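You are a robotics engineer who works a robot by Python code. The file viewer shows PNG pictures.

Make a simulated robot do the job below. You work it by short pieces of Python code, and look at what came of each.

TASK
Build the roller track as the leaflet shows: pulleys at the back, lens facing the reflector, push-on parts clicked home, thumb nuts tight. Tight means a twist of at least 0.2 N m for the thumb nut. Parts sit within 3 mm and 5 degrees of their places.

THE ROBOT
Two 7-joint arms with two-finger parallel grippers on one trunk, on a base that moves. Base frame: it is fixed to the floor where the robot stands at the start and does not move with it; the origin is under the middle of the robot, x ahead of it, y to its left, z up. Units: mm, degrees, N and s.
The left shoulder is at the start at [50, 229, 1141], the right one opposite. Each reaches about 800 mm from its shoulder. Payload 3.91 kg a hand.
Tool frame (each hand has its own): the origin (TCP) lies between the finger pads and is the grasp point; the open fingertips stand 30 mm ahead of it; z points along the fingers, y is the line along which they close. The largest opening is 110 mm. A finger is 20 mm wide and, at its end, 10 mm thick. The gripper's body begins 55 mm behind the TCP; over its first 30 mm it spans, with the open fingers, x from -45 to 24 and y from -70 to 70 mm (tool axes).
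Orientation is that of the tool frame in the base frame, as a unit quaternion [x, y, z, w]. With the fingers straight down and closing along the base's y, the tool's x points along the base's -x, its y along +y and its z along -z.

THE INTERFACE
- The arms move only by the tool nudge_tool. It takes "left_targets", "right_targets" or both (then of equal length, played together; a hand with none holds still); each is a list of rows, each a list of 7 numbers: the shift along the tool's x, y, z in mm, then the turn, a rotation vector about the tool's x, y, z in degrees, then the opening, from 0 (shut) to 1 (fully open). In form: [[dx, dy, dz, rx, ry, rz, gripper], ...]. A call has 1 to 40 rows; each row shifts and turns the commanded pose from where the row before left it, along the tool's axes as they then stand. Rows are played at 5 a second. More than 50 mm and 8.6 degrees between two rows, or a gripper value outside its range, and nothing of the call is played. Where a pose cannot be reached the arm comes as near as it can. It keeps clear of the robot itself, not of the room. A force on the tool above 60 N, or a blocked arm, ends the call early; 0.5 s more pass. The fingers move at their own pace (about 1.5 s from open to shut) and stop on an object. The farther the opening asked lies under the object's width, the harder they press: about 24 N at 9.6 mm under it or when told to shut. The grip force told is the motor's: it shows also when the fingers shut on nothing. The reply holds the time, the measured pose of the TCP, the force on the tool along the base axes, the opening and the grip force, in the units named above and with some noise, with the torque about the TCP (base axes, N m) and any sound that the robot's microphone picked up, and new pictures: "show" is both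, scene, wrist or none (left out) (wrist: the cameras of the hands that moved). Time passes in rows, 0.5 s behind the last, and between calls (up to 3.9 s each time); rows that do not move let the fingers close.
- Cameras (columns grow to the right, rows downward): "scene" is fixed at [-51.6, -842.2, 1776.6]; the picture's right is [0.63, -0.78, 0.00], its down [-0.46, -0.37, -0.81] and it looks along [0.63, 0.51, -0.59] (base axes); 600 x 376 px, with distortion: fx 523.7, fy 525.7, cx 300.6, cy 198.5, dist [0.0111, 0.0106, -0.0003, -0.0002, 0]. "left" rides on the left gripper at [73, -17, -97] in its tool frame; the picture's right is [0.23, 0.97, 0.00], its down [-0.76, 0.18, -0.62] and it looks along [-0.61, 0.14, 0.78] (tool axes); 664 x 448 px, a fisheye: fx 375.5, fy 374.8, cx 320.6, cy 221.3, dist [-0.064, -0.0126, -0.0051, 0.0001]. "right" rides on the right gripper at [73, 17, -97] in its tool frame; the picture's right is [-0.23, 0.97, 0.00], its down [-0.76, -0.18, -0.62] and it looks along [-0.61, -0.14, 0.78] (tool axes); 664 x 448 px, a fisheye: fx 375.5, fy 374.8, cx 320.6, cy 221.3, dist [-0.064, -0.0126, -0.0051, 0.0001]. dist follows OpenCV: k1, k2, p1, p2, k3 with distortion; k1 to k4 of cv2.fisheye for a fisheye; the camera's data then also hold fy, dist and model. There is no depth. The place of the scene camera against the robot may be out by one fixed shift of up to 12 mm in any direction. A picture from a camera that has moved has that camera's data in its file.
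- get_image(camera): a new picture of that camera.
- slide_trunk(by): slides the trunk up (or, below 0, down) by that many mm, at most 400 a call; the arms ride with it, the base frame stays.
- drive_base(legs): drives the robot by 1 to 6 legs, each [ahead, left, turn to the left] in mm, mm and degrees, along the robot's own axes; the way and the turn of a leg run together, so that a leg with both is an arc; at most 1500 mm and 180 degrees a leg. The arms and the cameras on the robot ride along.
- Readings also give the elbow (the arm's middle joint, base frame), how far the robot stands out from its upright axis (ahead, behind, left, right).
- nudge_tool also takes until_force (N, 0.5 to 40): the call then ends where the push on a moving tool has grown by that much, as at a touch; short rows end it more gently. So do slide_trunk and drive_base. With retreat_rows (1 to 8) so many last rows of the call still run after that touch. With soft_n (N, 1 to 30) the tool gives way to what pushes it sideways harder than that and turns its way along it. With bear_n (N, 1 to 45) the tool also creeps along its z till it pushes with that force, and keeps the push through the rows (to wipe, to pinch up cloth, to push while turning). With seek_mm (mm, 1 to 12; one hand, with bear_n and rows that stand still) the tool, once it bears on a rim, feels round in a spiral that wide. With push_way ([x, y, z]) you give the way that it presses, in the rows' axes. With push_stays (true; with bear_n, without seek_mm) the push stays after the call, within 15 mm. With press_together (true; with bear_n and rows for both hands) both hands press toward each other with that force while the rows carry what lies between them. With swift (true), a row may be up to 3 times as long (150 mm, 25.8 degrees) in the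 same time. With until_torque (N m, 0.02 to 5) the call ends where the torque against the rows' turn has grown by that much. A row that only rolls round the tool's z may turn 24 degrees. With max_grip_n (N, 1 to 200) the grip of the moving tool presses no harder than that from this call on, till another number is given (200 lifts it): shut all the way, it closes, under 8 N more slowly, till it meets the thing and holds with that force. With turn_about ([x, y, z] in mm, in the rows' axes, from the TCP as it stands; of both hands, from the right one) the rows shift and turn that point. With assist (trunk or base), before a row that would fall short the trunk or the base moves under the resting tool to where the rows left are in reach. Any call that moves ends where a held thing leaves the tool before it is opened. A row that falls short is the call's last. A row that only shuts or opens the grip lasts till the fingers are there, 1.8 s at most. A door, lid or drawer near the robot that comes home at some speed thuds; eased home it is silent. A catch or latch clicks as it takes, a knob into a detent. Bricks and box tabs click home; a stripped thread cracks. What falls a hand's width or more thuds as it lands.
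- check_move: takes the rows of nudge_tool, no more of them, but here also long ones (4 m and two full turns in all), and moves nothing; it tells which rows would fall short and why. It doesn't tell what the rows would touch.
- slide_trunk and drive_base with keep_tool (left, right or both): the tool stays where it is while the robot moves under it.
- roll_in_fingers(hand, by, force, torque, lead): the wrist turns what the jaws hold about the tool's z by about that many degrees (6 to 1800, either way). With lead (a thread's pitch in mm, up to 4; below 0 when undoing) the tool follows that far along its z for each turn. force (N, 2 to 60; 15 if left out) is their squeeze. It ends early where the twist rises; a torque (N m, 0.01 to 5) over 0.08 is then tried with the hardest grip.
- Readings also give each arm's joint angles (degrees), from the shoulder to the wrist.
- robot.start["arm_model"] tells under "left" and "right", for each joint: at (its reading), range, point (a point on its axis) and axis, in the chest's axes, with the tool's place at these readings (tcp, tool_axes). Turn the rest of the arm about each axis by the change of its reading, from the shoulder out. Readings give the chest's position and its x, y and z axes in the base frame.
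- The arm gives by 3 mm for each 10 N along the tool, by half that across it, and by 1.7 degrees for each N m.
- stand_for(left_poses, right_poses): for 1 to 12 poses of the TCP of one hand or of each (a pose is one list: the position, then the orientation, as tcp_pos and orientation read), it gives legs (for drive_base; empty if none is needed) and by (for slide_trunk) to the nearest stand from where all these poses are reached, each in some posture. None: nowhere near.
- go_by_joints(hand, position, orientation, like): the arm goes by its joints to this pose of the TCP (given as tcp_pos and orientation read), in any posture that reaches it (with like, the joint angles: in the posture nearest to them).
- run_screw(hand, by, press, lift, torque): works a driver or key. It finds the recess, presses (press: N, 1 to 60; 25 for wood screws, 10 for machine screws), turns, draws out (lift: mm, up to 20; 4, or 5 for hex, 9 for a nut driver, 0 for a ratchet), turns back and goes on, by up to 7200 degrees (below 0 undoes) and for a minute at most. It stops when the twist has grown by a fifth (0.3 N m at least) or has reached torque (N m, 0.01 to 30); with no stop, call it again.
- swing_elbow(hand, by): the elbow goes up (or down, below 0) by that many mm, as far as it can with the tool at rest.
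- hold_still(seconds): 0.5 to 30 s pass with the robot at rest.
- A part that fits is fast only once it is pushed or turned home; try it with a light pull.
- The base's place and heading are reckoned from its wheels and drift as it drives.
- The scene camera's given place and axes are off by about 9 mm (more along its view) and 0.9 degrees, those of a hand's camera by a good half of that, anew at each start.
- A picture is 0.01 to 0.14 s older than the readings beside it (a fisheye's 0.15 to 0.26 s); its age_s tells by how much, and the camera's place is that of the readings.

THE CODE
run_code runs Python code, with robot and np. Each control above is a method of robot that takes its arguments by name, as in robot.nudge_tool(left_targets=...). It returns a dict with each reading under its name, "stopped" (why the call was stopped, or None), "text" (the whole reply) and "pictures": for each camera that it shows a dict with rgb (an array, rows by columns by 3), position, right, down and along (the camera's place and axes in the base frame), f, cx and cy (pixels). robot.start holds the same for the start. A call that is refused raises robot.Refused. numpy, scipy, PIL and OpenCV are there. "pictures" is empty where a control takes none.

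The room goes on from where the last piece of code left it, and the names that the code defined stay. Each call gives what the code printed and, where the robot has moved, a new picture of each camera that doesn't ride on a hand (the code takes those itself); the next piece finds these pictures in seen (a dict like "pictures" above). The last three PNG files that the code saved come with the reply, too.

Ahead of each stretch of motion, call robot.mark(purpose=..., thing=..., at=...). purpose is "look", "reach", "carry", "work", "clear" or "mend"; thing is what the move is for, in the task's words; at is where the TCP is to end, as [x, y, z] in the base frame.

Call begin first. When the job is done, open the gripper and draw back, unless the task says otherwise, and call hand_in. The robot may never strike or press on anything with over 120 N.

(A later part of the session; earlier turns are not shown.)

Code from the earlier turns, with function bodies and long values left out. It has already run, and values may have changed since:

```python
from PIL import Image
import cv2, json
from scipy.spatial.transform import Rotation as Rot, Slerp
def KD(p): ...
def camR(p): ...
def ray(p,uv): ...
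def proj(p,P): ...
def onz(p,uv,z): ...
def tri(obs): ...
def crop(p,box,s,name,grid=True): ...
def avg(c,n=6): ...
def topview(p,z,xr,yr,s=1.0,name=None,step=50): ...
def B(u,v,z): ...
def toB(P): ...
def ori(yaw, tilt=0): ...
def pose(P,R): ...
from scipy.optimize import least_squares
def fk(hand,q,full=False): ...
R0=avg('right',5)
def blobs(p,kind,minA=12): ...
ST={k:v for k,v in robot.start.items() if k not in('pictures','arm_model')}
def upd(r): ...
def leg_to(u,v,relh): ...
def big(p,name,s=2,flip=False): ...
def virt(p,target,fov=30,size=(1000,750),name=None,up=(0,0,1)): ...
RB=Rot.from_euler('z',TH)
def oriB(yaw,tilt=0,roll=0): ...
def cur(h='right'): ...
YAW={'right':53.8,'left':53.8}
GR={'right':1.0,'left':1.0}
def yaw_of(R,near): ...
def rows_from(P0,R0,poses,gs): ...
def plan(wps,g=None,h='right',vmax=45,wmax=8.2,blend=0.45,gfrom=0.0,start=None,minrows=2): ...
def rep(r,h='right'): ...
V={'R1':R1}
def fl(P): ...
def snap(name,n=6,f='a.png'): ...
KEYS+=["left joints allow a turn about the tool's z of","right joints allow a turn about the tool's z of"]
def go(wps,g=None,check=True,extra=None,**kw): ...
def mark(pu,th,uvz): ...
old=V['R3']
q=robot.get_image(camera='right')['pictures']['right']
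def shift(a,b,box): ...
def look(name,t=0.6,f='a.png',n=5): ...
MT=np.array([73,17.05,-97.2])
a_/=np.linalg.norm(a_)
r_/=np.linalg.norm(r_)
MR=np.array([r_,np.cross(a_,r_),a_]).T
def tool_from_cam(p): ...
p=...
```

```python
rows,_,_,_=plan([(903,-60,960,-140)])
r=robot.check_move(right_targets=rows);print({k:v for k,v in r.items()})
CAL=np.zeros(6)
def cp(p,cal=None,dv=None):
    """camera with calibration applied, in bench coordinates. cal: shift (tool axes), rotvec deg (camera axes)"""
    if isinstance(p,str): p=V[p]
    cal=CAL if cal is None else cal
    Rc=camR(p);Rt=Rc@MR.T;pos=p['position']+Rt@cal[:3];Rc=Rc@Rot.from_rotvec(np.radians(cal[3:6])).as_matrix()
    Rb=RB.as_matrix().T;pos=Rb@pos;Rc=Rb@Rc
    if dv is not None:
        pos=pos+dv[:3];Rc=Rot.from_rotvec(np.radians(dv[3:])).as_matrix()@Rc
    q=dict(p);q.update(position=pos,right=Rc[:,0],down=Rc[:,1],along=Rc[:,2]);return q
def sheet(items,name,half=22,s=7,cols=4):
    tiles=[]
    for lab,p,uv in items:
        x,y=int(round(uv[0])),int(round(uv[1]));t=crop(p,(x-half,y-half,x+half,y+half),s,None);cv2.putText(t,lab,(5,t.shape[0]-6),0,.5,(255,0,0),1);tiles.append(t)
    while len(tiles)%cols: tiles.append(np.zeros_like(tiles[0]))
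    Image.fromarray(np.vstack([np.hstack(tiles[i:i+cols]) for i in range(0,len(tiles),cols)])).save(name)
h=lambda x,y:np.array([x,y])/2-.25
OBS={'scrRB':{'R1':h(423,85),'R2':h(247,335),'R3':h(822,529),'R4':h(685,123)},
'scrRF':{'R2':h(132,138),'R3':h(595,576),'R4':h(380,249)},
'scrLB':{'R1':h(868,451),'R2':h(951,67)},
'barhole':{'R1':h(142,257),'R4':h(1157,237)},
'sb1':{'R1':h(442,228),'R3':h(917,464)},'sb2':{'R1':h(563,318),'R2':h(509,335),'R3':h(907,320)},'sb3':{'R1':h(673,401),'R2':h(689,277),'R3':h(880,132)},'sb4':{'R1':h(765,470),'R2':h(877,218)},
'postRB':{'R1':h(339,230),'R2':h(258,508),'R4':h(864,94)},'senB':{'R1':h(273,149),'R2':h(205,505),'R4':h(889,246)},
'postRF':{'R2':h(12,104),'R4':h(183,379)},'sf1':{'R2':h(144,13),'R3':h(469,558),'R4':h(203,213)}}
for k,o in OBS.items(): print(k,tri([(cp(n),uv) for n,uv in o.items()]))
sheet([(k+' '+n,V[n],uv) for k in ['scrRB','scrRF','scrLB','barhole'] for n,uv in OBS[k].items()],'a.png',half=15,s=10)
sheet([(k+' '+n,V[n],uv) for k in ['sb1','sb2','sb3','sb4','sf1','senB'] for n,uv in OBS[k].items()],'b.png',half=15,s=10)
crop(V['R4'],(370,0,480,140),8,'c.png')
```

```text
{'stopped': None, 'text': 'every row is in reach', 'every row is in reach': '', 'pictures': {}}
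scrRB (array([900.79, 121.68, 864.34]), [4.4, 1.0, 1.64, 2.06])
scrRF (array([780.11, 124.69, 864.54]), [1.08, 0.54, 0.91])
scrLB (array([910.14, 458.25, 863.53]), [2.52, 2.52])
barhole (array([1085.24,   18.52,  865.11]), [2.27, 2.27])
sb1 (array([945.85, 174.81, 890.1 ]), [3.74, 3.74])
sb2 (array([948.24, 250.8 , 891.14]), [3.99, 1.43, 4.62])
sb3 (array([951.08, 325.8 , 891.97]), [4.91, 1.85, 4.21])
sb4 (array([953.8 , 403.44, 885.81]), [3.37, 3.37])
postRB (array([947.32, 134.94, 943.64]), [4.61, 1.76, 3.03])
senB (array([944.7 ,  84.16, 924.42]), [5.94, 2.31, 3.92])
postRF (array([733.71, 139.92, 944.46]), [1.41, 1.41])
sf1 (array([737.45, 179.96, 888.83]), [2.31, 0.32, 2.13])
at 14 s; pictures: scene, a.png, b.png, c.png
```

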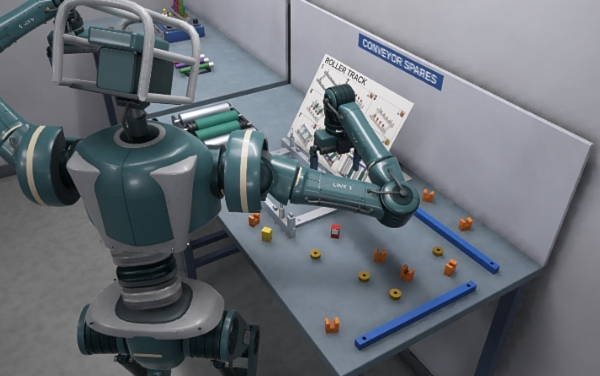

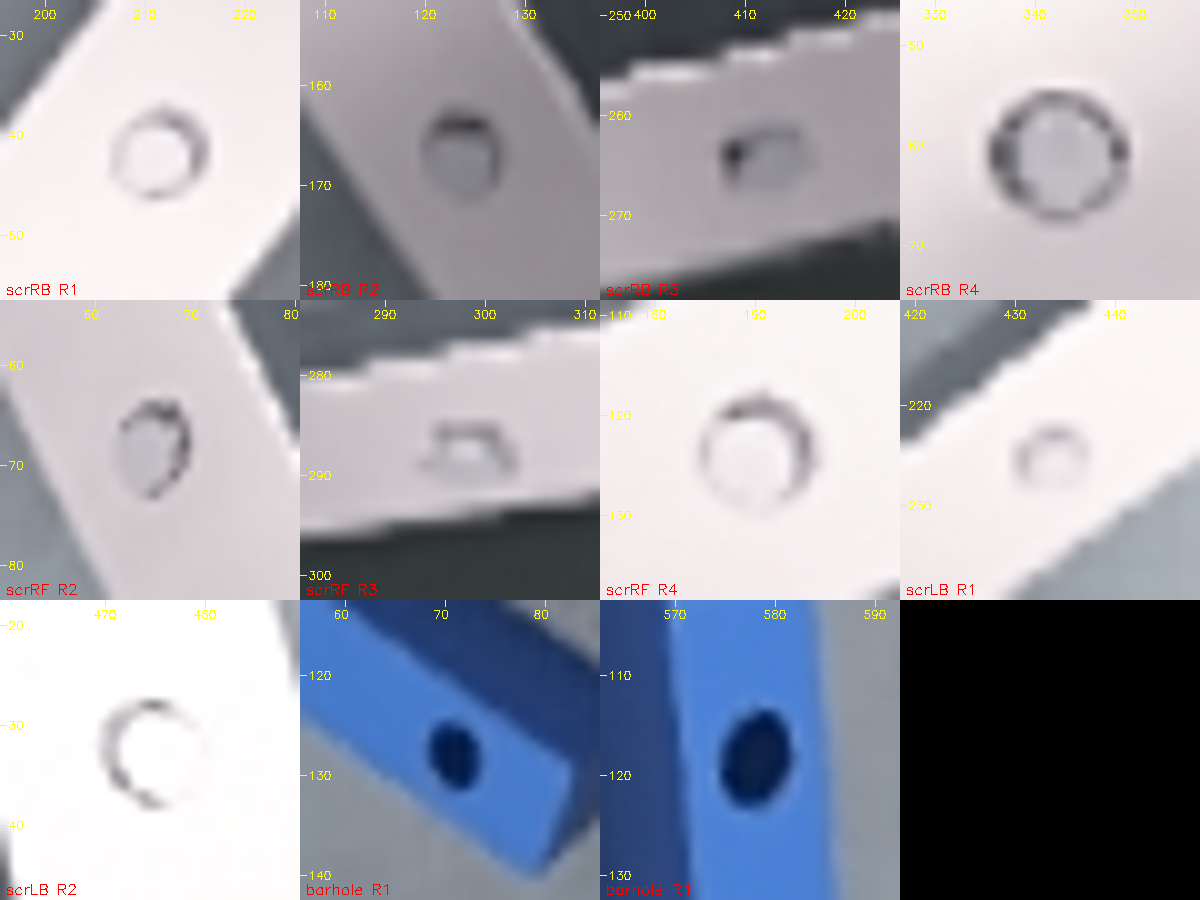

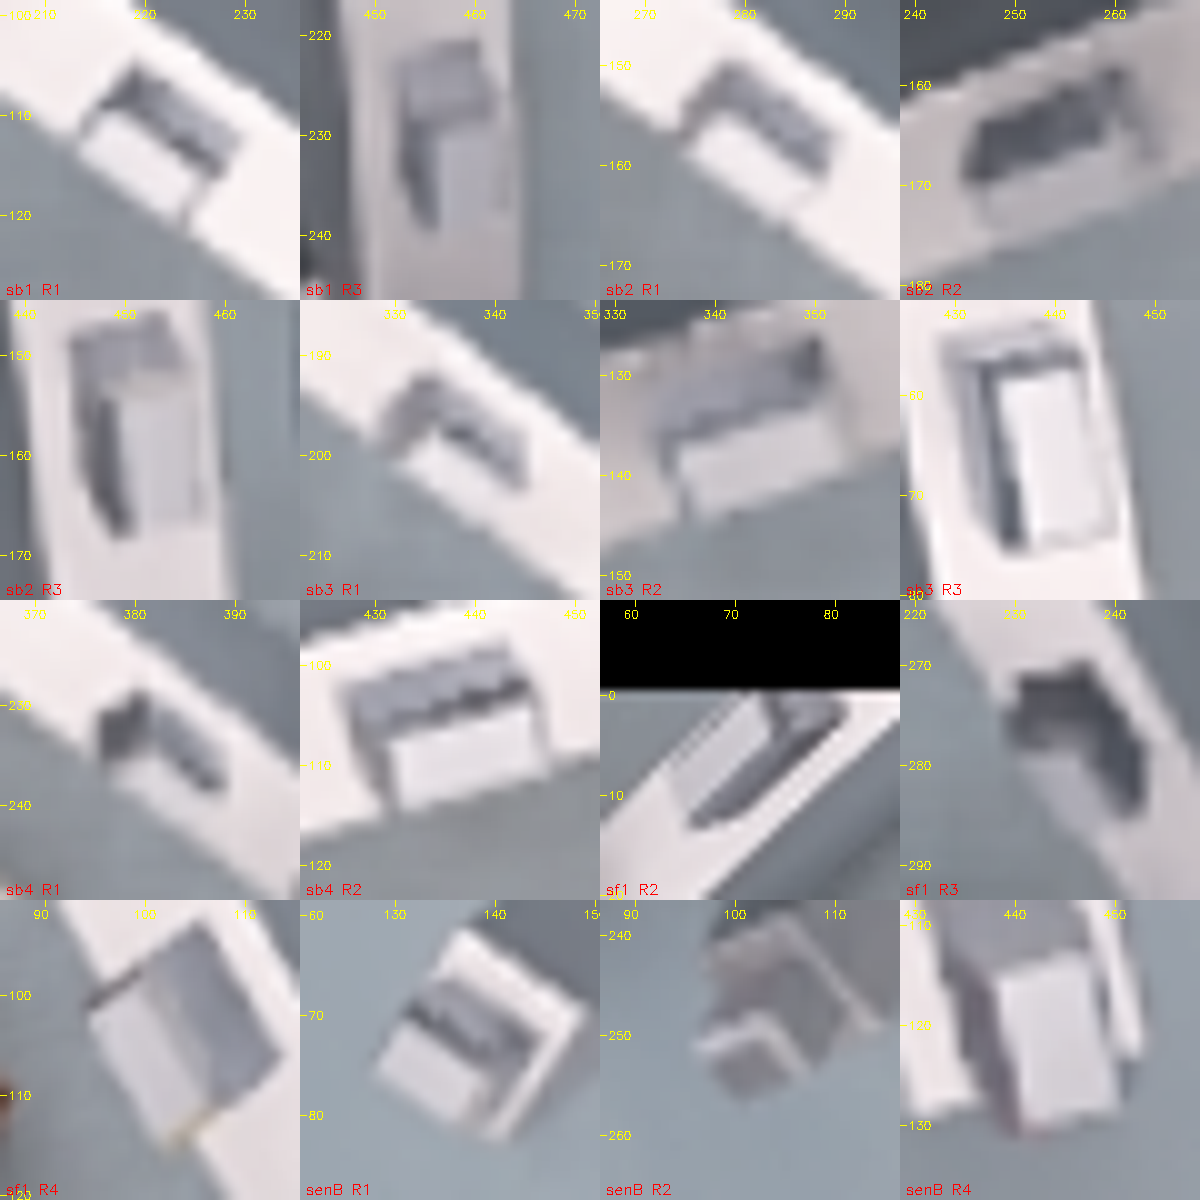

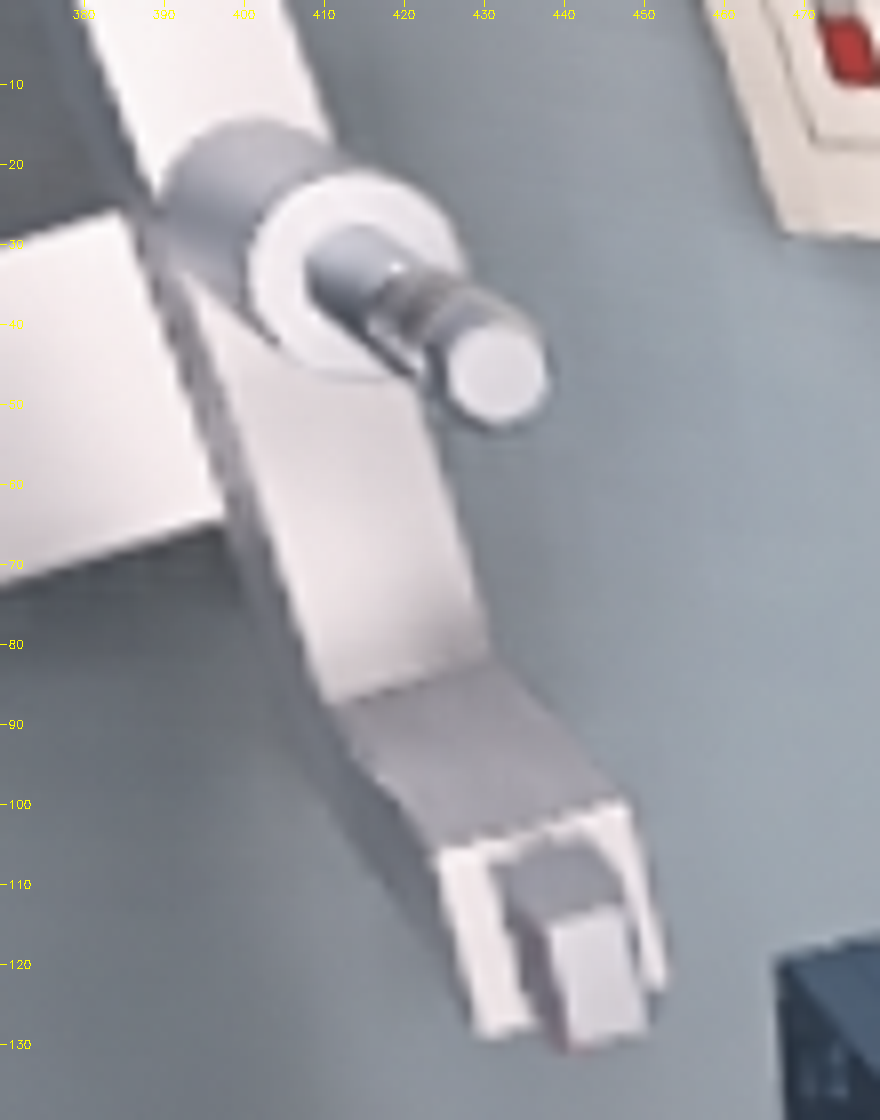

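```python
OBS={'scrRB':{'R1':(211.5,41.8),'R2':(123.7,167.0),'R3':(412.3,264.3),'R4':(342.5,61.2)},
'scrRF':{'R2':(65.8,68.3),'R3':(298.2,288.1),'R4':(190.2,123.8)},'scrLB':{'R1':(433.7,225.3),'R2':(475,32.9)},
'barhole':{'R1':(71,128.1),'R4':(578.1,118.4)},
'sb1':{'R1':(219.7,115.6),'R3':(459.5,234.5)},'sb2':{'R1':(280.5,160.3),'R2':(255,170),'R3':(453.5,160.5)},'sb3':{'R1':(336.8,203.3),'R2':(343.9,138.5),'R3':(440.2,66.5)},
'sb4':{'R1':(383.3,238.2),'R2':(438.7,109.3)},'sf1':{'R3':(235.3,283.5),'R4':(100.3,107.1)},'senB':{'R1':(134,75.5),'R2':(100.8,253.3),'R4':(444.2,121.5)},
'postRB':{'R1':h(339,230),'R2':h(258,508),'R4':(431.8,45.6)},'postRF':{'R2':h(12,104),'R4':h(183,379)}}
names=list(OBS);vs=['R1','R2','R3','R4']
X0=np.array([tri([(cp(n),uv) for n,uv in OBS[k].items()])[0] for k in names])
def res(x):
    cal=x[:6];dv=x[6:6+6*len(vs)].reshape(-1,6);X=x[6+6*len(vs):].reshape(-1,3)
    C={n:cp(n,cal,dv[i]) for i,n in enumerate(vs)}
    out=[cal[:3]/4,cal[3:]/.5,(dv[:,:3]/.4).ravel(),(dv[:,3:]/.1).ravel()]
    for k,P in zip(names,X):
        for n,uv in OBS[k].items(): out.append((proj(C[n],P)[0]-uv)/.5)
    return np.concatenate(out)
s=least_squares(res,np.r_[np.zeros(6+6*len(vs)),X0.ravel()],loss='soft_l1')
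sd=np.sqrt(np.diag(np.linalg.inv(s.jac.T@s.jac)))
print(s.x[:6],sd[:6],s.cost);print(s.x[6:30].reshape(-1,6));print(s.fun[30:]*.5)
for k,P in zip(names,s.x[30:].reshape(-1,3)): print(k,P)
CAL=s.x[:6].copy()
def tcam(p=None,cal=None):
    cal=CAL if cal is None else cal
    q=dict(V[p] if isinstance(p,str) else (p or V['R1']));Rc=MR@Rot.from_rotvec(np.radians(cal[3:6])).as_matrix();q.update(position=MT+cal[:3],right=Rc[:,0],down=Rc[:,1],along=Rc[:,2]);return q
for c in (np.zeros(6),CAL):
    T=tcam(cal=c)
    for uv,y in [(h(935,242),55),(h(940,318),55),(h(398,349),-55),(h(431,413),-55)]:
        d=ray(T,uv)[0];print(T['position']+d*(y-T['position'][1])/d[1])
crop(V['R4'],(455,105,600,255),6,'a.png');crop(V['R4'],(95,165,240,315),6,'b.png')
```

```text
[-0.65 -5.56  0.08  0.19  0.1   0.33] [0.82 0.8  4.   0.17 0.18 0.21] 11.644112026301647
[[ 0.17 -0.01  0.1  -0.02 -0.07  0.02]
 [-0.18  0.11  0.17  0.03  0.08 -0.05]
 [ 0.1  -0.12  0.04 -0.08 -0.01  0.07]
 [-0.09  0.02 -0.44  0.01 -0.04 -0.04]]
[ 0.21  0.18  0.04 -0.08 -0.13  0.06  0.18  0.16 -0.16 -0.72  0.15  0.48  0.21 -0.24 -0.02  0.02 -0.   -0.02 -0.05  0.02 -0.04 -0.01  0.09 -0.08
  0.11  0.02  0.53 -0.17 -0.49  0.45  0.1  -0.4   0.03 -0.45  0.62  0.26 -0.13  0.21 -0.18  0.22 -0.04 -0.18  0.12 -0.11 -0.1   0.07 -0.31  0.32
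  0.34 -0.14 -0.27  0.16 -0.39  0.09  0.05 -0.06 -0.15 -0.05 -1.52 -0.12  0.14 -0.26]
scrRB [898.52 121.8  866.97]
scrRF [778.11 126.72 867.67]
scrLB [911.08 453.3  865.89]
barhole [1078.64   20.26  871.32]
sb1 [944.82 172.85 894.91]
sb2 [947.55 248.15 893.63]
sb3 [949.68 323.27 895.7 ]
sb4 [952.84 397.87 894.52]
sf1 [735.73 180.38 895.18]
senB [941.38  85.1  930.25]
postRB [944.   134.87 947.66]
postRF [733.99 142.1  949.11]
[17.78 55.   13.91]
[ 3.29 55.   12.64]
[  4.36 -55.    40.94]
[-15.14 -55.    42.41]
[ 9.85 55.   28.75]
[-6.7  55.   27.54]
[  9.05 -55.    31.8 ]
[ -9.01 -55.    33.1 ]
at 14 s; pictures: a.png, b.png
```

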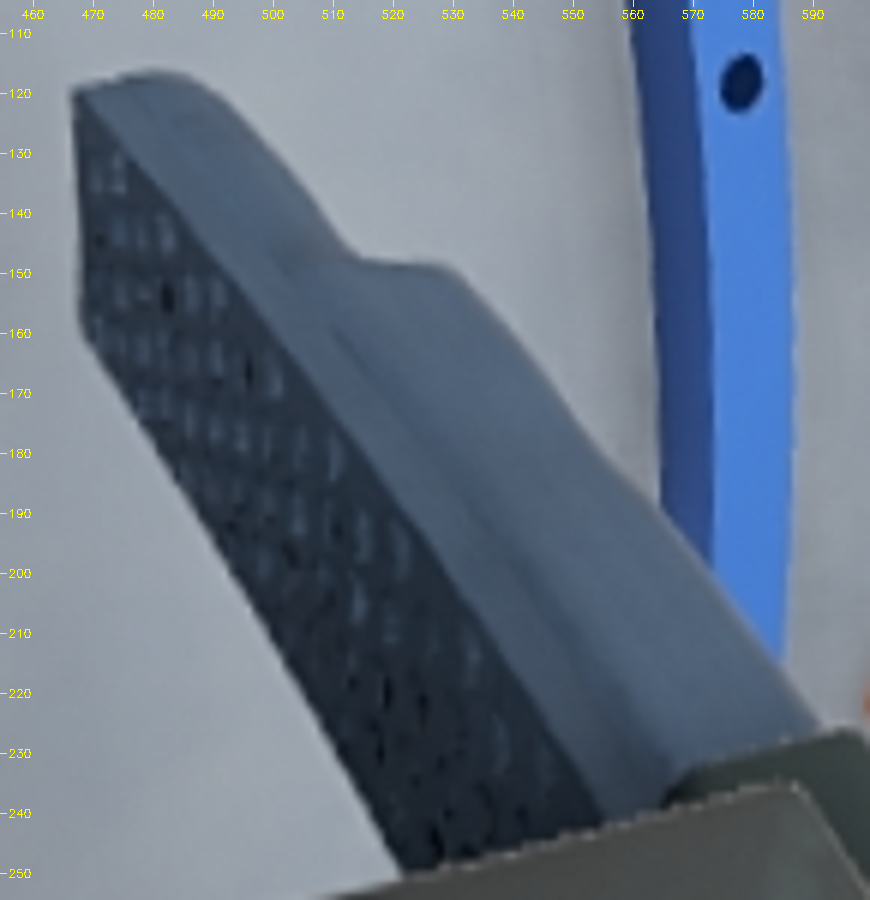

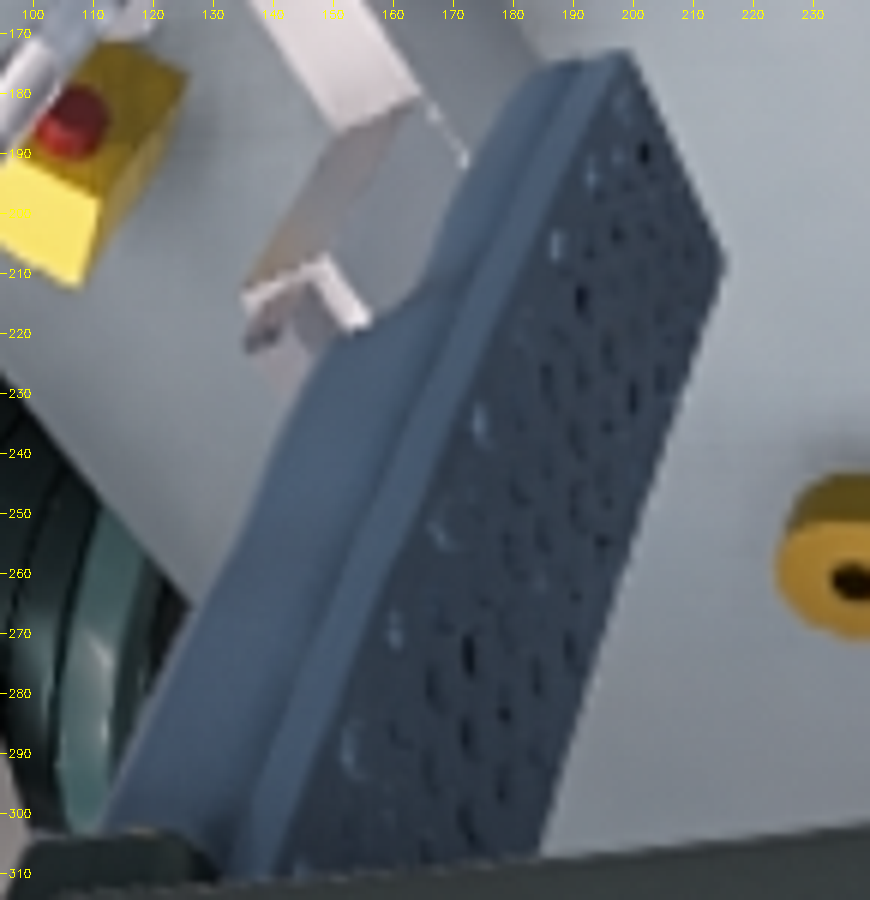

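```python
FING=[((1,55),(466.5,119.3)),((-1,55),(467.7,160)),((1,-55),(199.3,173)),((-1,-55),(215.6,208.5))]
FLINE=[((-1,55),(521.3,250)),((1,55),(555.5,242)),((-1,-55),(184.2,306)),((1,-55),(139.5,311))]
def fing_res(cal,fp):
    a,zt,dy,a2=fp;T=tcam(cal=cal);out=[[(zt-30)/.7,dy/.3,(a2-a)/1.]]
    for (sx,y),uv in FING: out.append((proj(T,[sx*a,y+np.sign(y)*dy,zt])[0]-uv)/.6)
    for (sx,y),uv in FLINE:
        d=ray(T,uv)[0];n=np.cross([0,0,1],np.array([sx*a2,y+np.sign(y)*dy,0])-T['position']);n/=np.linalg.norm(n);out.append([d@n*375/.6])
    return np.concatenate(out)
def res2(x): return np.r_[res(x[4:]),fing_res(x[4:10],x[:4])]
s2=least_squares(res2,np.r_[9,30,0,9,s.x],loss='soft_l1')
sd=np.sqrt(np.diag(np.linalg.inv(s2.jac.T@s2.jac)))
print(s2.x[:10],sd[:10],s2.cost);print(s2.x[10:34].reshape(-1,6));print(s2.fun[-15:])
for k,P in zip(names,s2.x[34:].reshape(-1,3)): print(k,P)
CAL=s2.x[4:10].copy();FP=s2.x[:4].copy()
sheet([('R3',V['R3'],h(243,368)),('R4',V['R4'],h(135,248)),('R4',V['R4'],h(45,66)),('R4',V['R4'],h(1250,225)),('R4',V['R4'],h(1228,450)),('R1',V['R1'],h(108,330)),('R2',V['R2'],h(44,460)),('R2',V['R2'],h(68,592)),('R0',R0,h(576,492))],'a.png',half=24,s=8,cols=3)
```

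```text
[ 9.43 30.04  0.02  9.51 -0.71 -6.3  -1.42  0.23  0.2   0.19] [0.16 0.69 0.25 0.17 0.44 0.34 0.91 0.13 0.13 0.1 ] 13.032240459535446
[[ 0.06  0.06  0.03  0.01 -0.02  0.02]
 [-0.31  0.15  0.17  0.04  0.12 -0.07]
 [ 0.08 -0.22  0.07 -0.15 -0.01  0.05]
 [ 0.11 -0.01 -0.34  0.   -0.08 -0.02]]
[ 0.06  0.07  0.08 -0.42 -0.35  0.27 -0.29 -0.31  0.36 -0.05  0.15 -0.35  0.12 -0.08  0.27]
scrRB [898.49 121.99 869.07]
scrRF [778.33 126.53 869.8 ]
scrLB [910.05 452.67 867.97]
barhole [1078.89   20.98  872.96]
sb1 [944.66 172.99 896.79]
sb2 [947.17 248.13 895.42]
sb3 [949.12 323.2  897.38]
sb4 [951.88 397.47 896.54]
sf1 [735.76 179.91 897.07]
senB [941.34  85.5  932.22]
postRB [943.77 135.2  949.63]
postRF [734.45 141.75 951.19]
at 14 s; pictures: a.png
```

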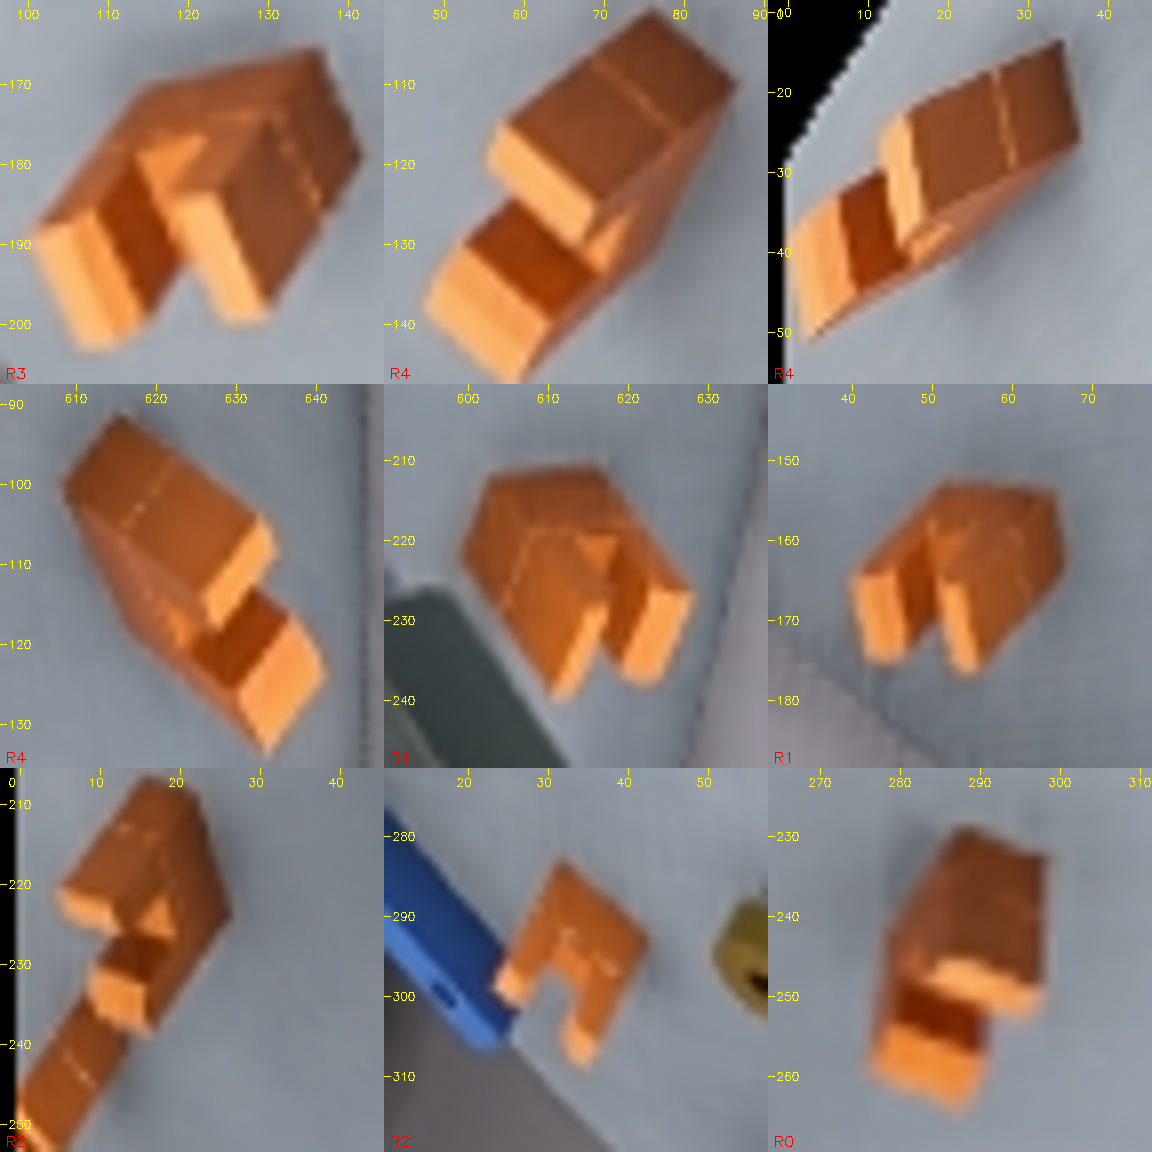

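```python
# mesh = (verts, faces(list of index lists, outward ccw), drawn edges)
def prism(bot,top,side_edges=True):
    n=len(bot);Vv=np.vstack([bot,top]).astype(float)
    F=[list(range(n))[::-1],list(range(n,2*n))]+[[i,(i+1)%n,n+(i+1)%n,n+i] for i in range(n)]
    E=[(i,(i+1)%n) for i in range(n)]+[(n+i,n+(i+1)%n) for i in range(n)]+([(i,n+i) for i in range(n)] if side_edges else [])
    return Vv,F,E
def rect(cx,cy,a,b,z): return np.array([[cx-a/2,cy-b/2,z],[cx+a/2,cy-b/2,z],[cx+a/2,cy+b/2,z],[cx-a/2,cy+b/2,z]])
def box(cx,cy,a,b,z0,z1): return prism(rect(cx,cy,a,b,z0),rect(cx,cy,a,b,z1))
def circ(cx,cy,r,z,n=20): t=np.arange(n)*2*np.pi/n;return np.c_[cx+r*np.cos(t),cy+r*np.sin(t),np.full(n,z)]
def cyl(cx,cy,r,z0,z1,r1=None,n=20): return prism(circ(cx,cy,r,z0,n),circ(cx,cy,r if r1 is None else r1,z1,n),False)
def join(ms):
    Vv=[];F=[];E=[];o=0
    for v,f,e in ms:
        Vv.append(v);F+=[[i+o for i in q] for q in f];E+=[(a+o,b+o) for a,b in e];o+=len(v)
    return np.vstack(Vv),F,E
def Rz(a): a=np.radians(a);return np.array([[np.cos(a),-np.sin(a),0],[np.sin(a),np.cos(a),0],[0,0,1]])
def place(m,u,v,z,a): return m[0]@Rz(a).T+np.array([u,v,z]),m[1],m[2]
def saddle_mesh(W,T,H,s,hf,cw,ch):
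    # long side along x, thickness along y
    pr=[(-W/2,0),(W/2,0),(W/2,H),(s/2+cw,H),(s/2,H-ch),(s/2,hf),(-s/2,hf),(-s/2,H-ch),(-s/2-cw,H),(-W/2,H)]
    a=np.array([[x,T/2,z] for x,z in pr]);b=a*np.array([1,-1,1]);v,f,e=prism(a,b)
    caps=[[0,1,5,6],[1,2,3,4,5],[0,6,7,8,9]]
    return v,f[2:]+caps+[[i+10 for i in c] for c in caps],e
def tris(m): return m[0][np.array([[f[0],f[i],f[i+1]] for f in m[1] for i in range(1,len(f)-1)])]
def hidden(o,P,T,eps=0.35):
    D=P-o;Ln=np.linalg.norm(D,axis=1);D=D/Ln[:,None]
    e1=T[:,1]-T[:,0];e2=T[:,2]-T[:,0];sv=o-T[:,0];N=np.cross(e1,e2)
    a=-D@N.T;a[np.abs(a)<1e-9]=1e-9
    u=D@np.cross(e2,sv).T/a;w=D@np.cross(sv,e1).T/a;t=np.sum(sv*N,1)[None]/a
    return ((u>=0)&(w>=0)&(u+w<=1)&(t>1)&(t<Ln[:,None]-eps)).any(1)
def grip_mesh(w,m=1.2,inner=0.8):
    ms=[box(-10,0,72+2*m,160,-85,-55+m)]
    for s in(1,-1):
        ms+=[box(0,s*(w/2+5+(m-inner)/2),20+2*m,10+m+inner,5,30+m),box(0,s*(w/2+8+(m-inner)/2),20+2*m,16+m+inner,-55,10),box(0,s*(w/2+12),30,26,-55,-40)]
    return join(ms)
def tool_of(c):
    Rt=camR(c)@Rot.from_rotvec(np.radians(CAL[3:6])).as_matrix().T@MR.T
    return c['position']-Rt@(MT+CAL[:3]),Rt
def grip_tris(c):
    P,Rt=tool_of(c);m=grip_mesh(c['w']);return tris((m[0]@Rt.T+P,m[1],m[2]))
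from scipy.ndimage import map_coordinates
def samples(m,c,occ=None,sp=2.0):
    v,f,E=m;E=np.array(E);uv=proj(c,v);Lp=np.linalg.norm(uv[E[:,0]]-uv[E[:,1]],axis=1)
    ia=[];ib=[];t=[]
    for (a,b),l in zip(E,Lp):
        n=int(min(max(round(l/sp),1),40 if l<150 else 60));tt=(np.arange(n)+.5)/n
        ia+=[a]*n;ib+=[b]*n;t+=list(tt)
    ia,ib,t=np.array(ia),np.array(ib),np.array(t)[:,None]
    P=v[ia]*(1-t)+v[ib]*t;q=proj(c,P);H,W=c['rgb'].shape[:2]
    ok=(q[:,0]>3)&(q[:,0]<W-4)&(q[:,1]>3)&(q[:,1]<H-4)&((P-c['position'])@c['along']>5)
    if c['model']=='fisheye': ok&=np.hypot(q[:,0]-c['cx'],q[:,1]-c['cy'])<365
    ia,ib,t,P,q=ia[ok],ib[ok],t[ok],P[ok],q[ok]
    if len(P)==0: return ia,ib,t,q,q
    T=[tris(m)]+([grip_tris(c)] if 'w' in c else [])+([tris(occ)] if occ else [])
    ok=~hidden(c['position'],P,np.vstack(T))
    ia,ib,t,P,q=ia[ok],ib[ok],t[ok],P[ok],q[ok]
    if len(P)==0: return ia,ib,t,q,q
    d=v[ib]-v[ia];d/=np.linalg.norm(d,axis=1)[:,None]+1e-9;g=proj(c,P+.2*d)-q;g/=np.linalg.norm(g,axis=1)[:,None]+1e-12
    return ia,ib,t,q,np.c_[-g[:,1],g[:,0]]
def find_edges(c,q,n,rad,thr=7):
    o=np.arange(-rad-.5,rad+.51,.25);im=c['rgb'].astype(np.float32);tg=np.c_[n[:,1],-n[:,0]];prof=0
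    for k in(-.8,0,.8):
        X=q[:,None]+o[None,:,None]*n[:,None]+k*tg[:,None]
        prof=prof+cv2.remap(im,X[...,0].astype(np.float32),X[...,1].astype(np.float32),cv2.INTER_CUBIC)/3
    G=np.linalg.norm(prof[:,4:]-prof[:,:-4],axis=2)/1.73;oo=o[2:-2]
    pk=np.zeros_like(G,bool);pk[:,1:-1]=(G[:,1:-1]>=G[:,:-2])&(G[:,1:-1]>G[:,2:])
    sc=np.where(pk&(G>thr),np.sqrt(G)*np.exp(-(oo/rad)**2*.7),0);i=sc.argmax(1);r=np.arange(len(q));ok=sc[r,i]>0
    i=np.clip(i,1,G.shape[1]-2);a,b,cc=G[r,i-1],G[r,i],G[r,i+1];off=oo[i]+.25*np.clip(.5*(a-cc)/(a-2*b+cc-1e-9),-1,1)
    return ok,q+off[:,None]*n,np.clip(b/25,.3,1)
def match(m,c,rad,occ=None,sp=2.0):
    ia,ib,t,q,n=samples(m,c,occ,sp)
    if len(q)==0: return None
    ok,f,w=find_edges(c,q,n,rad)
    return (ia[ok],ib[ok],t[ok],f[ok],n[ok],w[ok],len(q)) if ok.any() else None
def eres(v,c,M):
    if M is None: return np.zeros(0)
    ia,ib,t,f,n,w,_=M;return np.sum((proj(c,v[ia]*(1-t)+v[ib]*t)-f)*n,1)*w
def fit(fn,x0,cams,rads=(4,3,2,1.5,1.5),prior=None,occ=None,verbose=True):
    x=np.array(x0,float);x0=x.copy();pr=np.array(prior if prior is not None else [50]*len(x),float)
    for rad in rads:
        m=fn(x);Ms=[match(m,c,rad,occ) for c in cams]
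        def f(y):
            v=fn(y)[0];return np.concatenate([eres(v,c,M)/.4 for c,M in zip(cams,Ms)]+[(y-x0)/pr])
        s=least_squares(f,x,loss='soft_l1',max_nfev=15);x=s.x
    e=s.fun[:-len(x)]*.4;tot=sum(M[6] for M in Ms if M);sd=np.sqrt(np.diag(np.linalg.pinv(s.jac.T@s.jac)))
    good=(np.abs(e)<.45).sum()/max(tot,1)
    if verbose: print('fit',x,'sd',sd,'n',len(e),'/',tot,'rms %.2f good %.2f'%(np.sqrt(np.mean(e**2)),good))
    return x,good
def overlay(m,c,s=8,half=None,centre=None,occ=None,lab=''):
    _,_,_,q,_=samples(m,c,occ,sp=1.0)
    if centre is None: centre=(q.min(0)+q.max(0))/2 if len(q) else np.array([300,200])
    if half is None: half=int(np.abs(q-centre).max()+6)
    x0,y0=int(centre[0])-half,int(centre[1])-half
    im=crop(c,(x0,y0,x0+2*half,y0+2*half),s,None)
    for a in q: cv2.circle(im,(int(round((a[0]-x0+.5)*s-.5)),int(round((a[1]-y0+.5)*s-.5))),1 if s>3 else 0,(0,255,0),-1)
    cv2.putText(im,lab,(5,im.shape[0]-6),0,.5,(255,0,0),1)
    return im
def tiles(ts,name,cols=3):
    H=max(t.shape[0] for t in ts);W=max(t.shape[1] for t in ts);ts=[np.pad(t,((0,H-t.shape[0]),(0,W-t.shape[1]),(0,0))) for t in ts]
    cols=min(cols,len(ts))
    while len(ts)%cols: ts.append(np.zeros_like(ts[0]))
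    Image.fromarray(np.vstack([np.hstack(ts[i:i+cols]) for i in range(0,len(ts),cols)])).save(name)
c3,c4=cp('R3'),cp('R4')
for a,b in [((136.5,165.3),(34.6,13.3)),((141.7,179),(36.8,26)),((129.5,199.5),(16,38.5)),((123.5,183),(15.5,21.5)),((106.5,203.5),(2.3,51))]: print(tri([(c3,a),(c4,b)]))
```

```text
(array([684.63, 311.16, 855.3 ]), [0.62, 0.62])
(array([681.1 , 296.13, 855.02]), [0.71, 0.71])
(array([679.64, 294.54, 886.5 ]), [1.51, 1.51])
(array([684.96, 311.48, 886.  ]), [0.68, 0.68])
(array([654.44, 300.72, 887.5 ]), [0.51, 0.51])
at 14 s; pictures: none, as the robot has not moved
```

```python
import time;t0=time.time()
fn=lambda x:place(saddle_mesh(*x[4:]),*x[:4])
x,_=fit(fn,[669.5,306.5,855.5,-13,28,16,32,10,15,4,5],[c3,c4],rads=(3,2,1.5,1.5))
tiles([overlay(fn(x),c,10,26) for c in(c3,c4)],'a.png')
print(time.time()-t0)
# frame: local x = across (u), y = along (v)
FN=['u','v','a','zt','half','rw','rh','rl','pitch','sl','sw','sh','py','pr','pz','tr','tz','ky','kz','cy','cw','cz']
FX=dict(u=843,v=289,a=-1.85,zt=856,half=105,rw=16,rh=889,rl=208,pitch=75,sl=13,sw=8,sh=897,py=150,pr=7.5,pz=921,tr=3,tz=950,ky=200,kz=924,cy=165,cw=25,cz=867)
def frame_mesh(d,parts=('rail','stud','post','sens','cross')):
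    ms=[]
    for s in(1,-1):
        x=s*d['half']
        if 'rail' in parts: ms.append(box(x,0,d['rw'],2*d['rl'],d['zt'],d['rh']))
        if 'stud' in parts:
            for k in(-1.5,-.5,.5,1.5):
                y=k*d['pitch'];b=box(x,y,d['sw'],d['sl'],d['rh'],d['sh']-1.5);ms.append((b[0],b[1],b[2][:4]+b[2][8:]))
                b=prism(rect(x,y,d['sw'],d['sl'],d['sh']-1.5),rect(x,y,d['sw']-2.4,d['sl']-2.4,d['sh']));ms.append((b[0],b[1],b[2][4:8]))
        if 'post' in parts:
            for k in(1,-1):
                b=cyl(x,k*d['py'],d['pr'],d['rh'],d['pz']);ms.append(b)
                b=cyl(x,k*d['py'],d['tr'],d['pz'],d['tz']);ms.append((b[0],b[1],b[2][20:]))
        if 'sens' in parts:
            y=-d['ky'];ms.append(box(x,y,d['rw'],2*(d['rl']-d['ky']),d['rh'],d['kz']));hh=d['sh']-d['rh']
            b=box(x,y,d['sw'],d['sl'],d['kz'],d['kz']+hh-1.5);ms.append((b[0],b[1],b[2][:4]+b[2][8:]))
            b=prism(rect(x,y,d['sw'],d['sl'],d['kz']+hh-1.5),rect(x,y,d['sw']-2.4,d['sl']-2.4,d['kz']+hh));ms.append((b[0],b[1],b[2][4:8]))
        if 'cross' in parts:
            b=box(0,s*d['cy'],2*d['half']-d['rw'],d['cw'],d['zt'],d['cz']);ms.append((b[0],b[1],b[2][4:8]))
    return place(join(ms),d['u'],d['v'],0,d['a'])
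def full(m,c,name,s=2):
    _,_,_,q,_=samples(m,c,sp=1.5);im=np.array(Image.fromarray(c['rgb']).resize((c['rgb'].shape[1]*s,c['rgb'].shape[0]*s),Image.BICUBIC))
    for a in q: cv2.circle(im,(int(round((a[0]+.5)*s-.5)),int(round((a[1]+.5)*s-.5))),1,(255,0,0),-1)
    im=im[:330*s]
    if name: Image.fromarray(im).save(name)
    return im
full(frame_mesh(FX),cp('R1'),'b.png');full(frame_mesh(FX),cp('R4'),'c.png');
```

```text
fit [669.56 305.78 854.84 -10.57  27.37  15.93  31.87  11.13  16.55   1.65   3.42] sd [0.13 0.05 0.29 0.29 0.24 0.12 0.31 0.46 0.4  0.3  0.44] n 230 / 236 rms 0.49 good 0.72
0.15152382850646973
at 14 s; pictures: a.png, b.png, c.png
```

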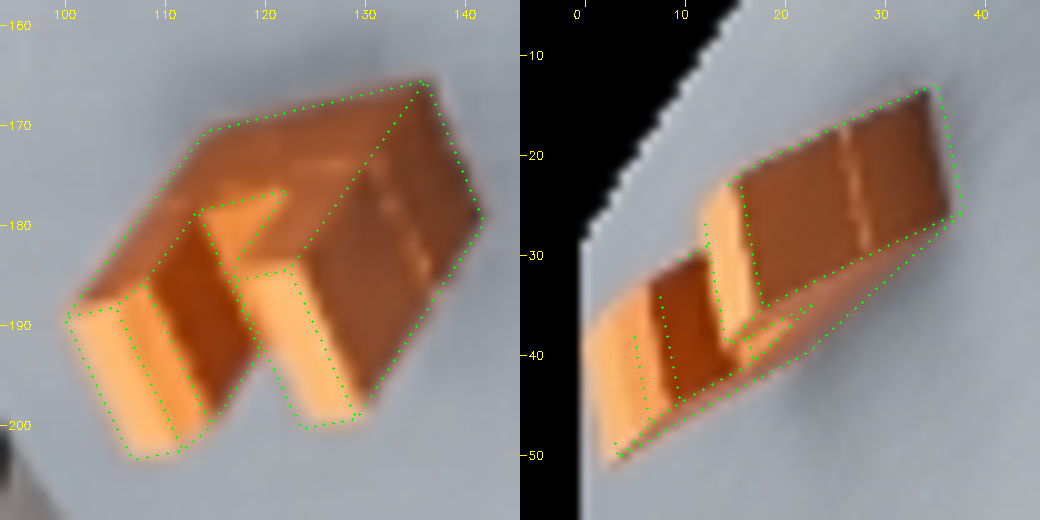

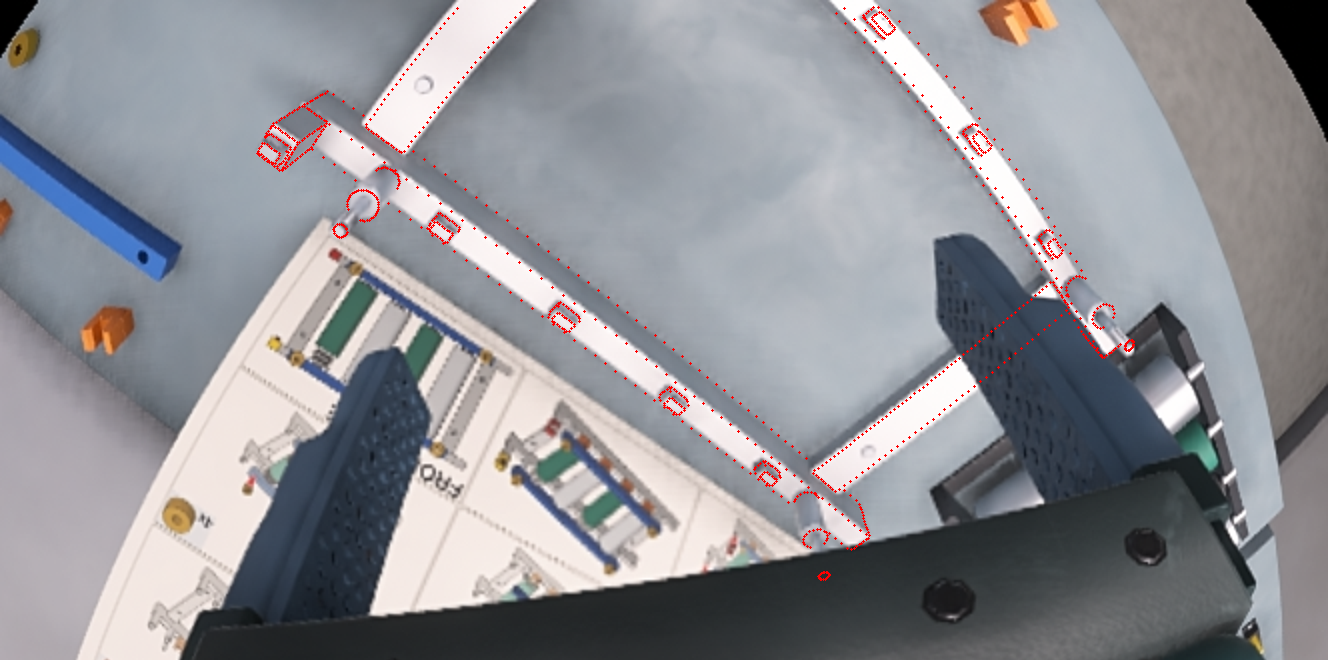

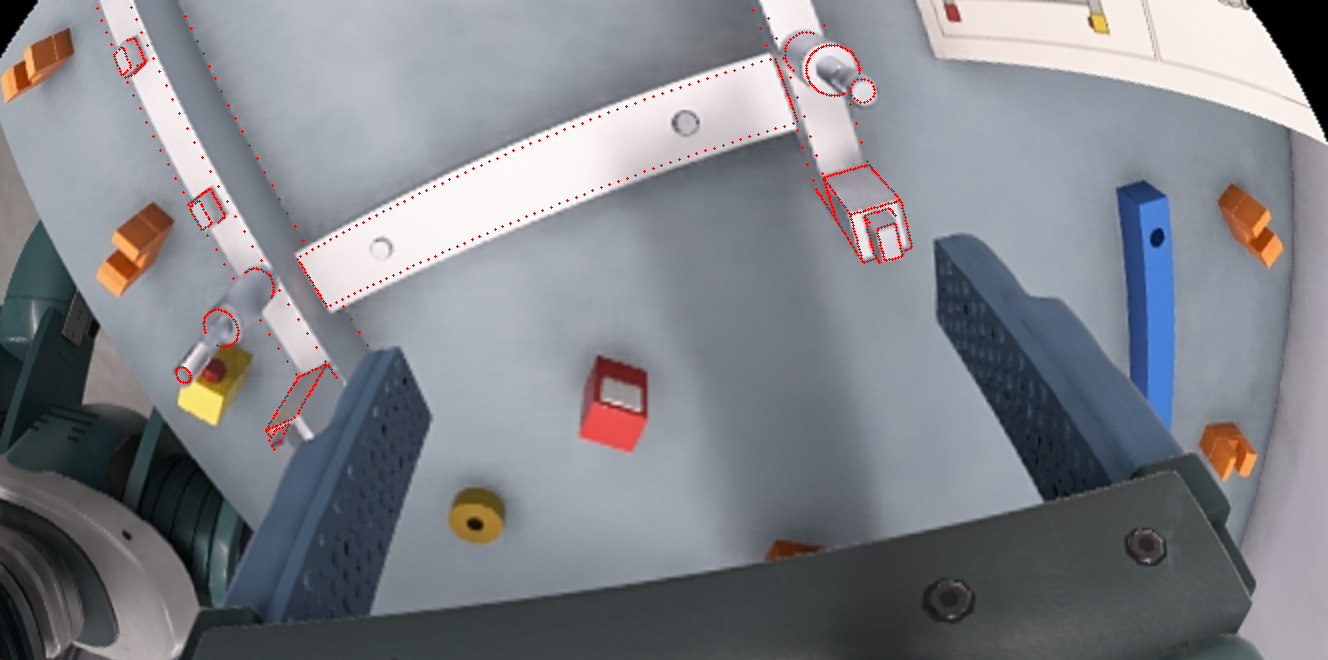

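```python
V['R1']['w']=110.
SD=[28,16,32,10.5,16,3,4];ZT=855.5
def best_fit(fn,xy,cams,angs,prior=(8,8,30),rads=(4,3,2,1.5)):
    rs=[fit(fn,[xy[0],xy[1],a],cams,rads=rads,prior=prior,verbose=False) for a in angs]
    rs.sort(key=lambda r:-r[1]);return rs[0]
sfn=lambda x:place(saddle_mesh(*SD),x[0],x[1],ZT,x[2])
SAD={}
for k,n,uv,views in [('A','R3',h(243,368),['R3','R4','R1']),('B','R4',h(135,248),['R4']),('G','R4',h(1250,225),['R4','R1']),('H','R4',h(1228,450),['R4']),('D','R2',(15,222),['R2']),('F','R2',(33,295),['R2'])]:
    xy=onz(cp(n),uv,871)[0];x,g=best_fit(sfn,xy,[cp(v) for v in views],range(0,180,20));SAD[k]=x;print(k,xy,x,g)
def joint(objs,P0,prior,views,rads=(3,2,1.5,1.5),vp=(.4,.1),fixcal=False):
    keys=list(P0);x0=np.r_[CAL,FP,np.zeros(6*len(views)),[P0[k] for k in keys]];x=x0.copy();nv=len(views)
    pr=np.array([prior.get(k,5.) for k in keys])
    def un(x): 
        dv=x[10:10+6*nv].reshape(-1,6);return {n:cp(n,x[:6],dv[i]) for i,n in enumerate(views)},dict(zip(keys,x[10+6*nv:])),dv
    for rad in rads:
        C,d,_=un(x);Ms=[[(n,match(fn(d),C[n],rad,occ(d,n) if occ else None,sp=2.5)) for n in vs_] for fn,vs_,occ in objs]
        def f(y):
            C,d,dv=un(y);out=[]
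            for (fn,_,_),ml in zip(objs,Ms):
                v=fn(d)[0];out+=[eres(v,C[n],M)/.5 for n,M in ml]
            e=np.concatenate(out);e=np.sign(e)*np.sqrt(np.log1p(e*e))*.5
            return np.concatenate([e,(y[:6]-CAL)/.001 if fixcal else y[:6]/[4,4,4,.5,.5,.5],(dv[:,:3]/vp[0]).ravel(),(dv[:,3:]/vp[1]).ravel(),fing_res(y[:6],y[6:10]),(y-x0)[10+6*nv:]/pr])
        s=least_squares(f,x,max_nfev=6);x=s.x
    sd=np.sqrt(np.diag(np.linalg.pinv(s.jac.T@s.jac)));C,d,dv=un(x)
    print('cal',x[:10],'sd',sd[:6],'cost',round(s.cost,1),len(s.fun))
    for n,a in zip(views,dv): print('  ',n,a)
    print({k:(round(float(d[k]),2),round(float(e),2)) for k,e in zip(keys,sd[10+6*nv:])})
    return x[:6],x[6:10],d,C
SK=['sW','sT','sH','ss','shf','scw','sch']
P0=dict(FX);P0.update(zip(SK,SD));P0['cw']=27
objs=[(frame_mesh,['R1','R2','R3','R4'],None)]
def sobj(k): return lambda d:place(saddle_mesh(*[d[q] for q in SK]),d[k+'u'],d[k+'v'],d['zt'],d[k+'a'])
for k,views in [('A',['R3','R4','R1']),('B',['R4']),('G',['R4','R1'])]:
    P0.update(zip([k+'u',k+'v',k+'a'],SAD[k]));objs.append((sobj(k),views,None))
t0=time.time();cal,fp,d,C=joint(objs,P0,{},['R1','R2','R3','R4']);print(time.time()-t0)
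m=frame_mesh(d)
tiles([overlay(m,C[n],9,16,np.array(uv),lab=k+n) for k in ['sb1','sb2','sb3','sb4','sf1','senB','postRB'] for n,uv in OBS[k].items()],'a.png',5)
full(m,C['R3'],'b.png');full(m,C['R2'],'c.png');
```

```text
A [670.27 306.41 871.  ] [670.35 305.78 -10.78] 0.5384615384615384
B [672.13 187.78 871.  ] [672.07 187.89  19.84] 0.8345864661654135
G [1150.08   10.75  871.  ] [1149.9    11.05  120.46] 0.702020202020202
H [1144.87 -136.99  871.  ] [1144.87 -136.99    0.  ] 0.0
D [ 871.55 -107.73  871.  ] [ 872.85 -106.49  141.98] 0.8390804597701149
F [ 986.94 -230.1   871.  ] [ 988.14 -232.34   14.46] 0.9428571428571428
cal [-0.78 -6.01 -1.13  0.16  0.11  0.25  9.41 30.   -0.05  9.51] sd [0.3  0.23 0.8  0.06 0.08 0.08] cost 90.5 2886
   R1 [ 0.    0.22  0.26 -0.04 -0.01  0.09]
   R2 [-0.46  0.4   0.16 -0.01  0.08 -0.1 ]
   R3 [ 0.18 -0.54  0.17 -0.12 -0.08  0.09]
   R4 [ 0.24 -0.08 -0.57 -0.06 -0.14 -0.06]
{'u': (844.28, 0.31), 'v': (288.85, 0.31), 'a': (-1.96, 0.1), 'zt': (856.96, 0.95), 'half': (103.97, 0.24), 'rw': (15.69, 0.1), 'rh': (886.44, 0.88), 'rl': (209.39, 0.54), 'pitch': (74.99, 0.18), 'sl': (13.75, 0.17), 'sw': (7.9, 0.12), 'sh': (896.78, 0.88), 'py': (149.89, 0.33), 'pr': (7.63, 0.08), 'pz': (919.02, 0.88), 'tr': (2.99, 0.09), 'tz': (952.87, 0.84), 'ky': (200.85, 0.47), 'kz': (922.19, 0.88), 'cy': (165.05, 0.38), 'cw': (29.72, 0.13), 'cz': (867.88, 0.92), 'sW': (28.07, 0.33), 'sT': (15.8, 0.19), 'sH': (30.98, 0.32), 'ss': (11.33, 0.61), 'shf': (16.29, 0.52), 'scw': (2.39, 0.41), 'sch': (3.44, 0.45), 'Au': (671.85, 0.57), 'Av': (305.12, 0.51), 'Aa': (-10.67, 0.66), 'Bu': (674.98, 0.63), 'Bv': (187.93, 0.5), 'Ba': (19.55, 0.83), 'Gu': (1149.13, 1.09), 'Gv': (10.81, 0.88), 'Ga': (120.79, 1.01)}
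4.021437644958496
at 14 s; pictures: a.png, b.png, c.png
```

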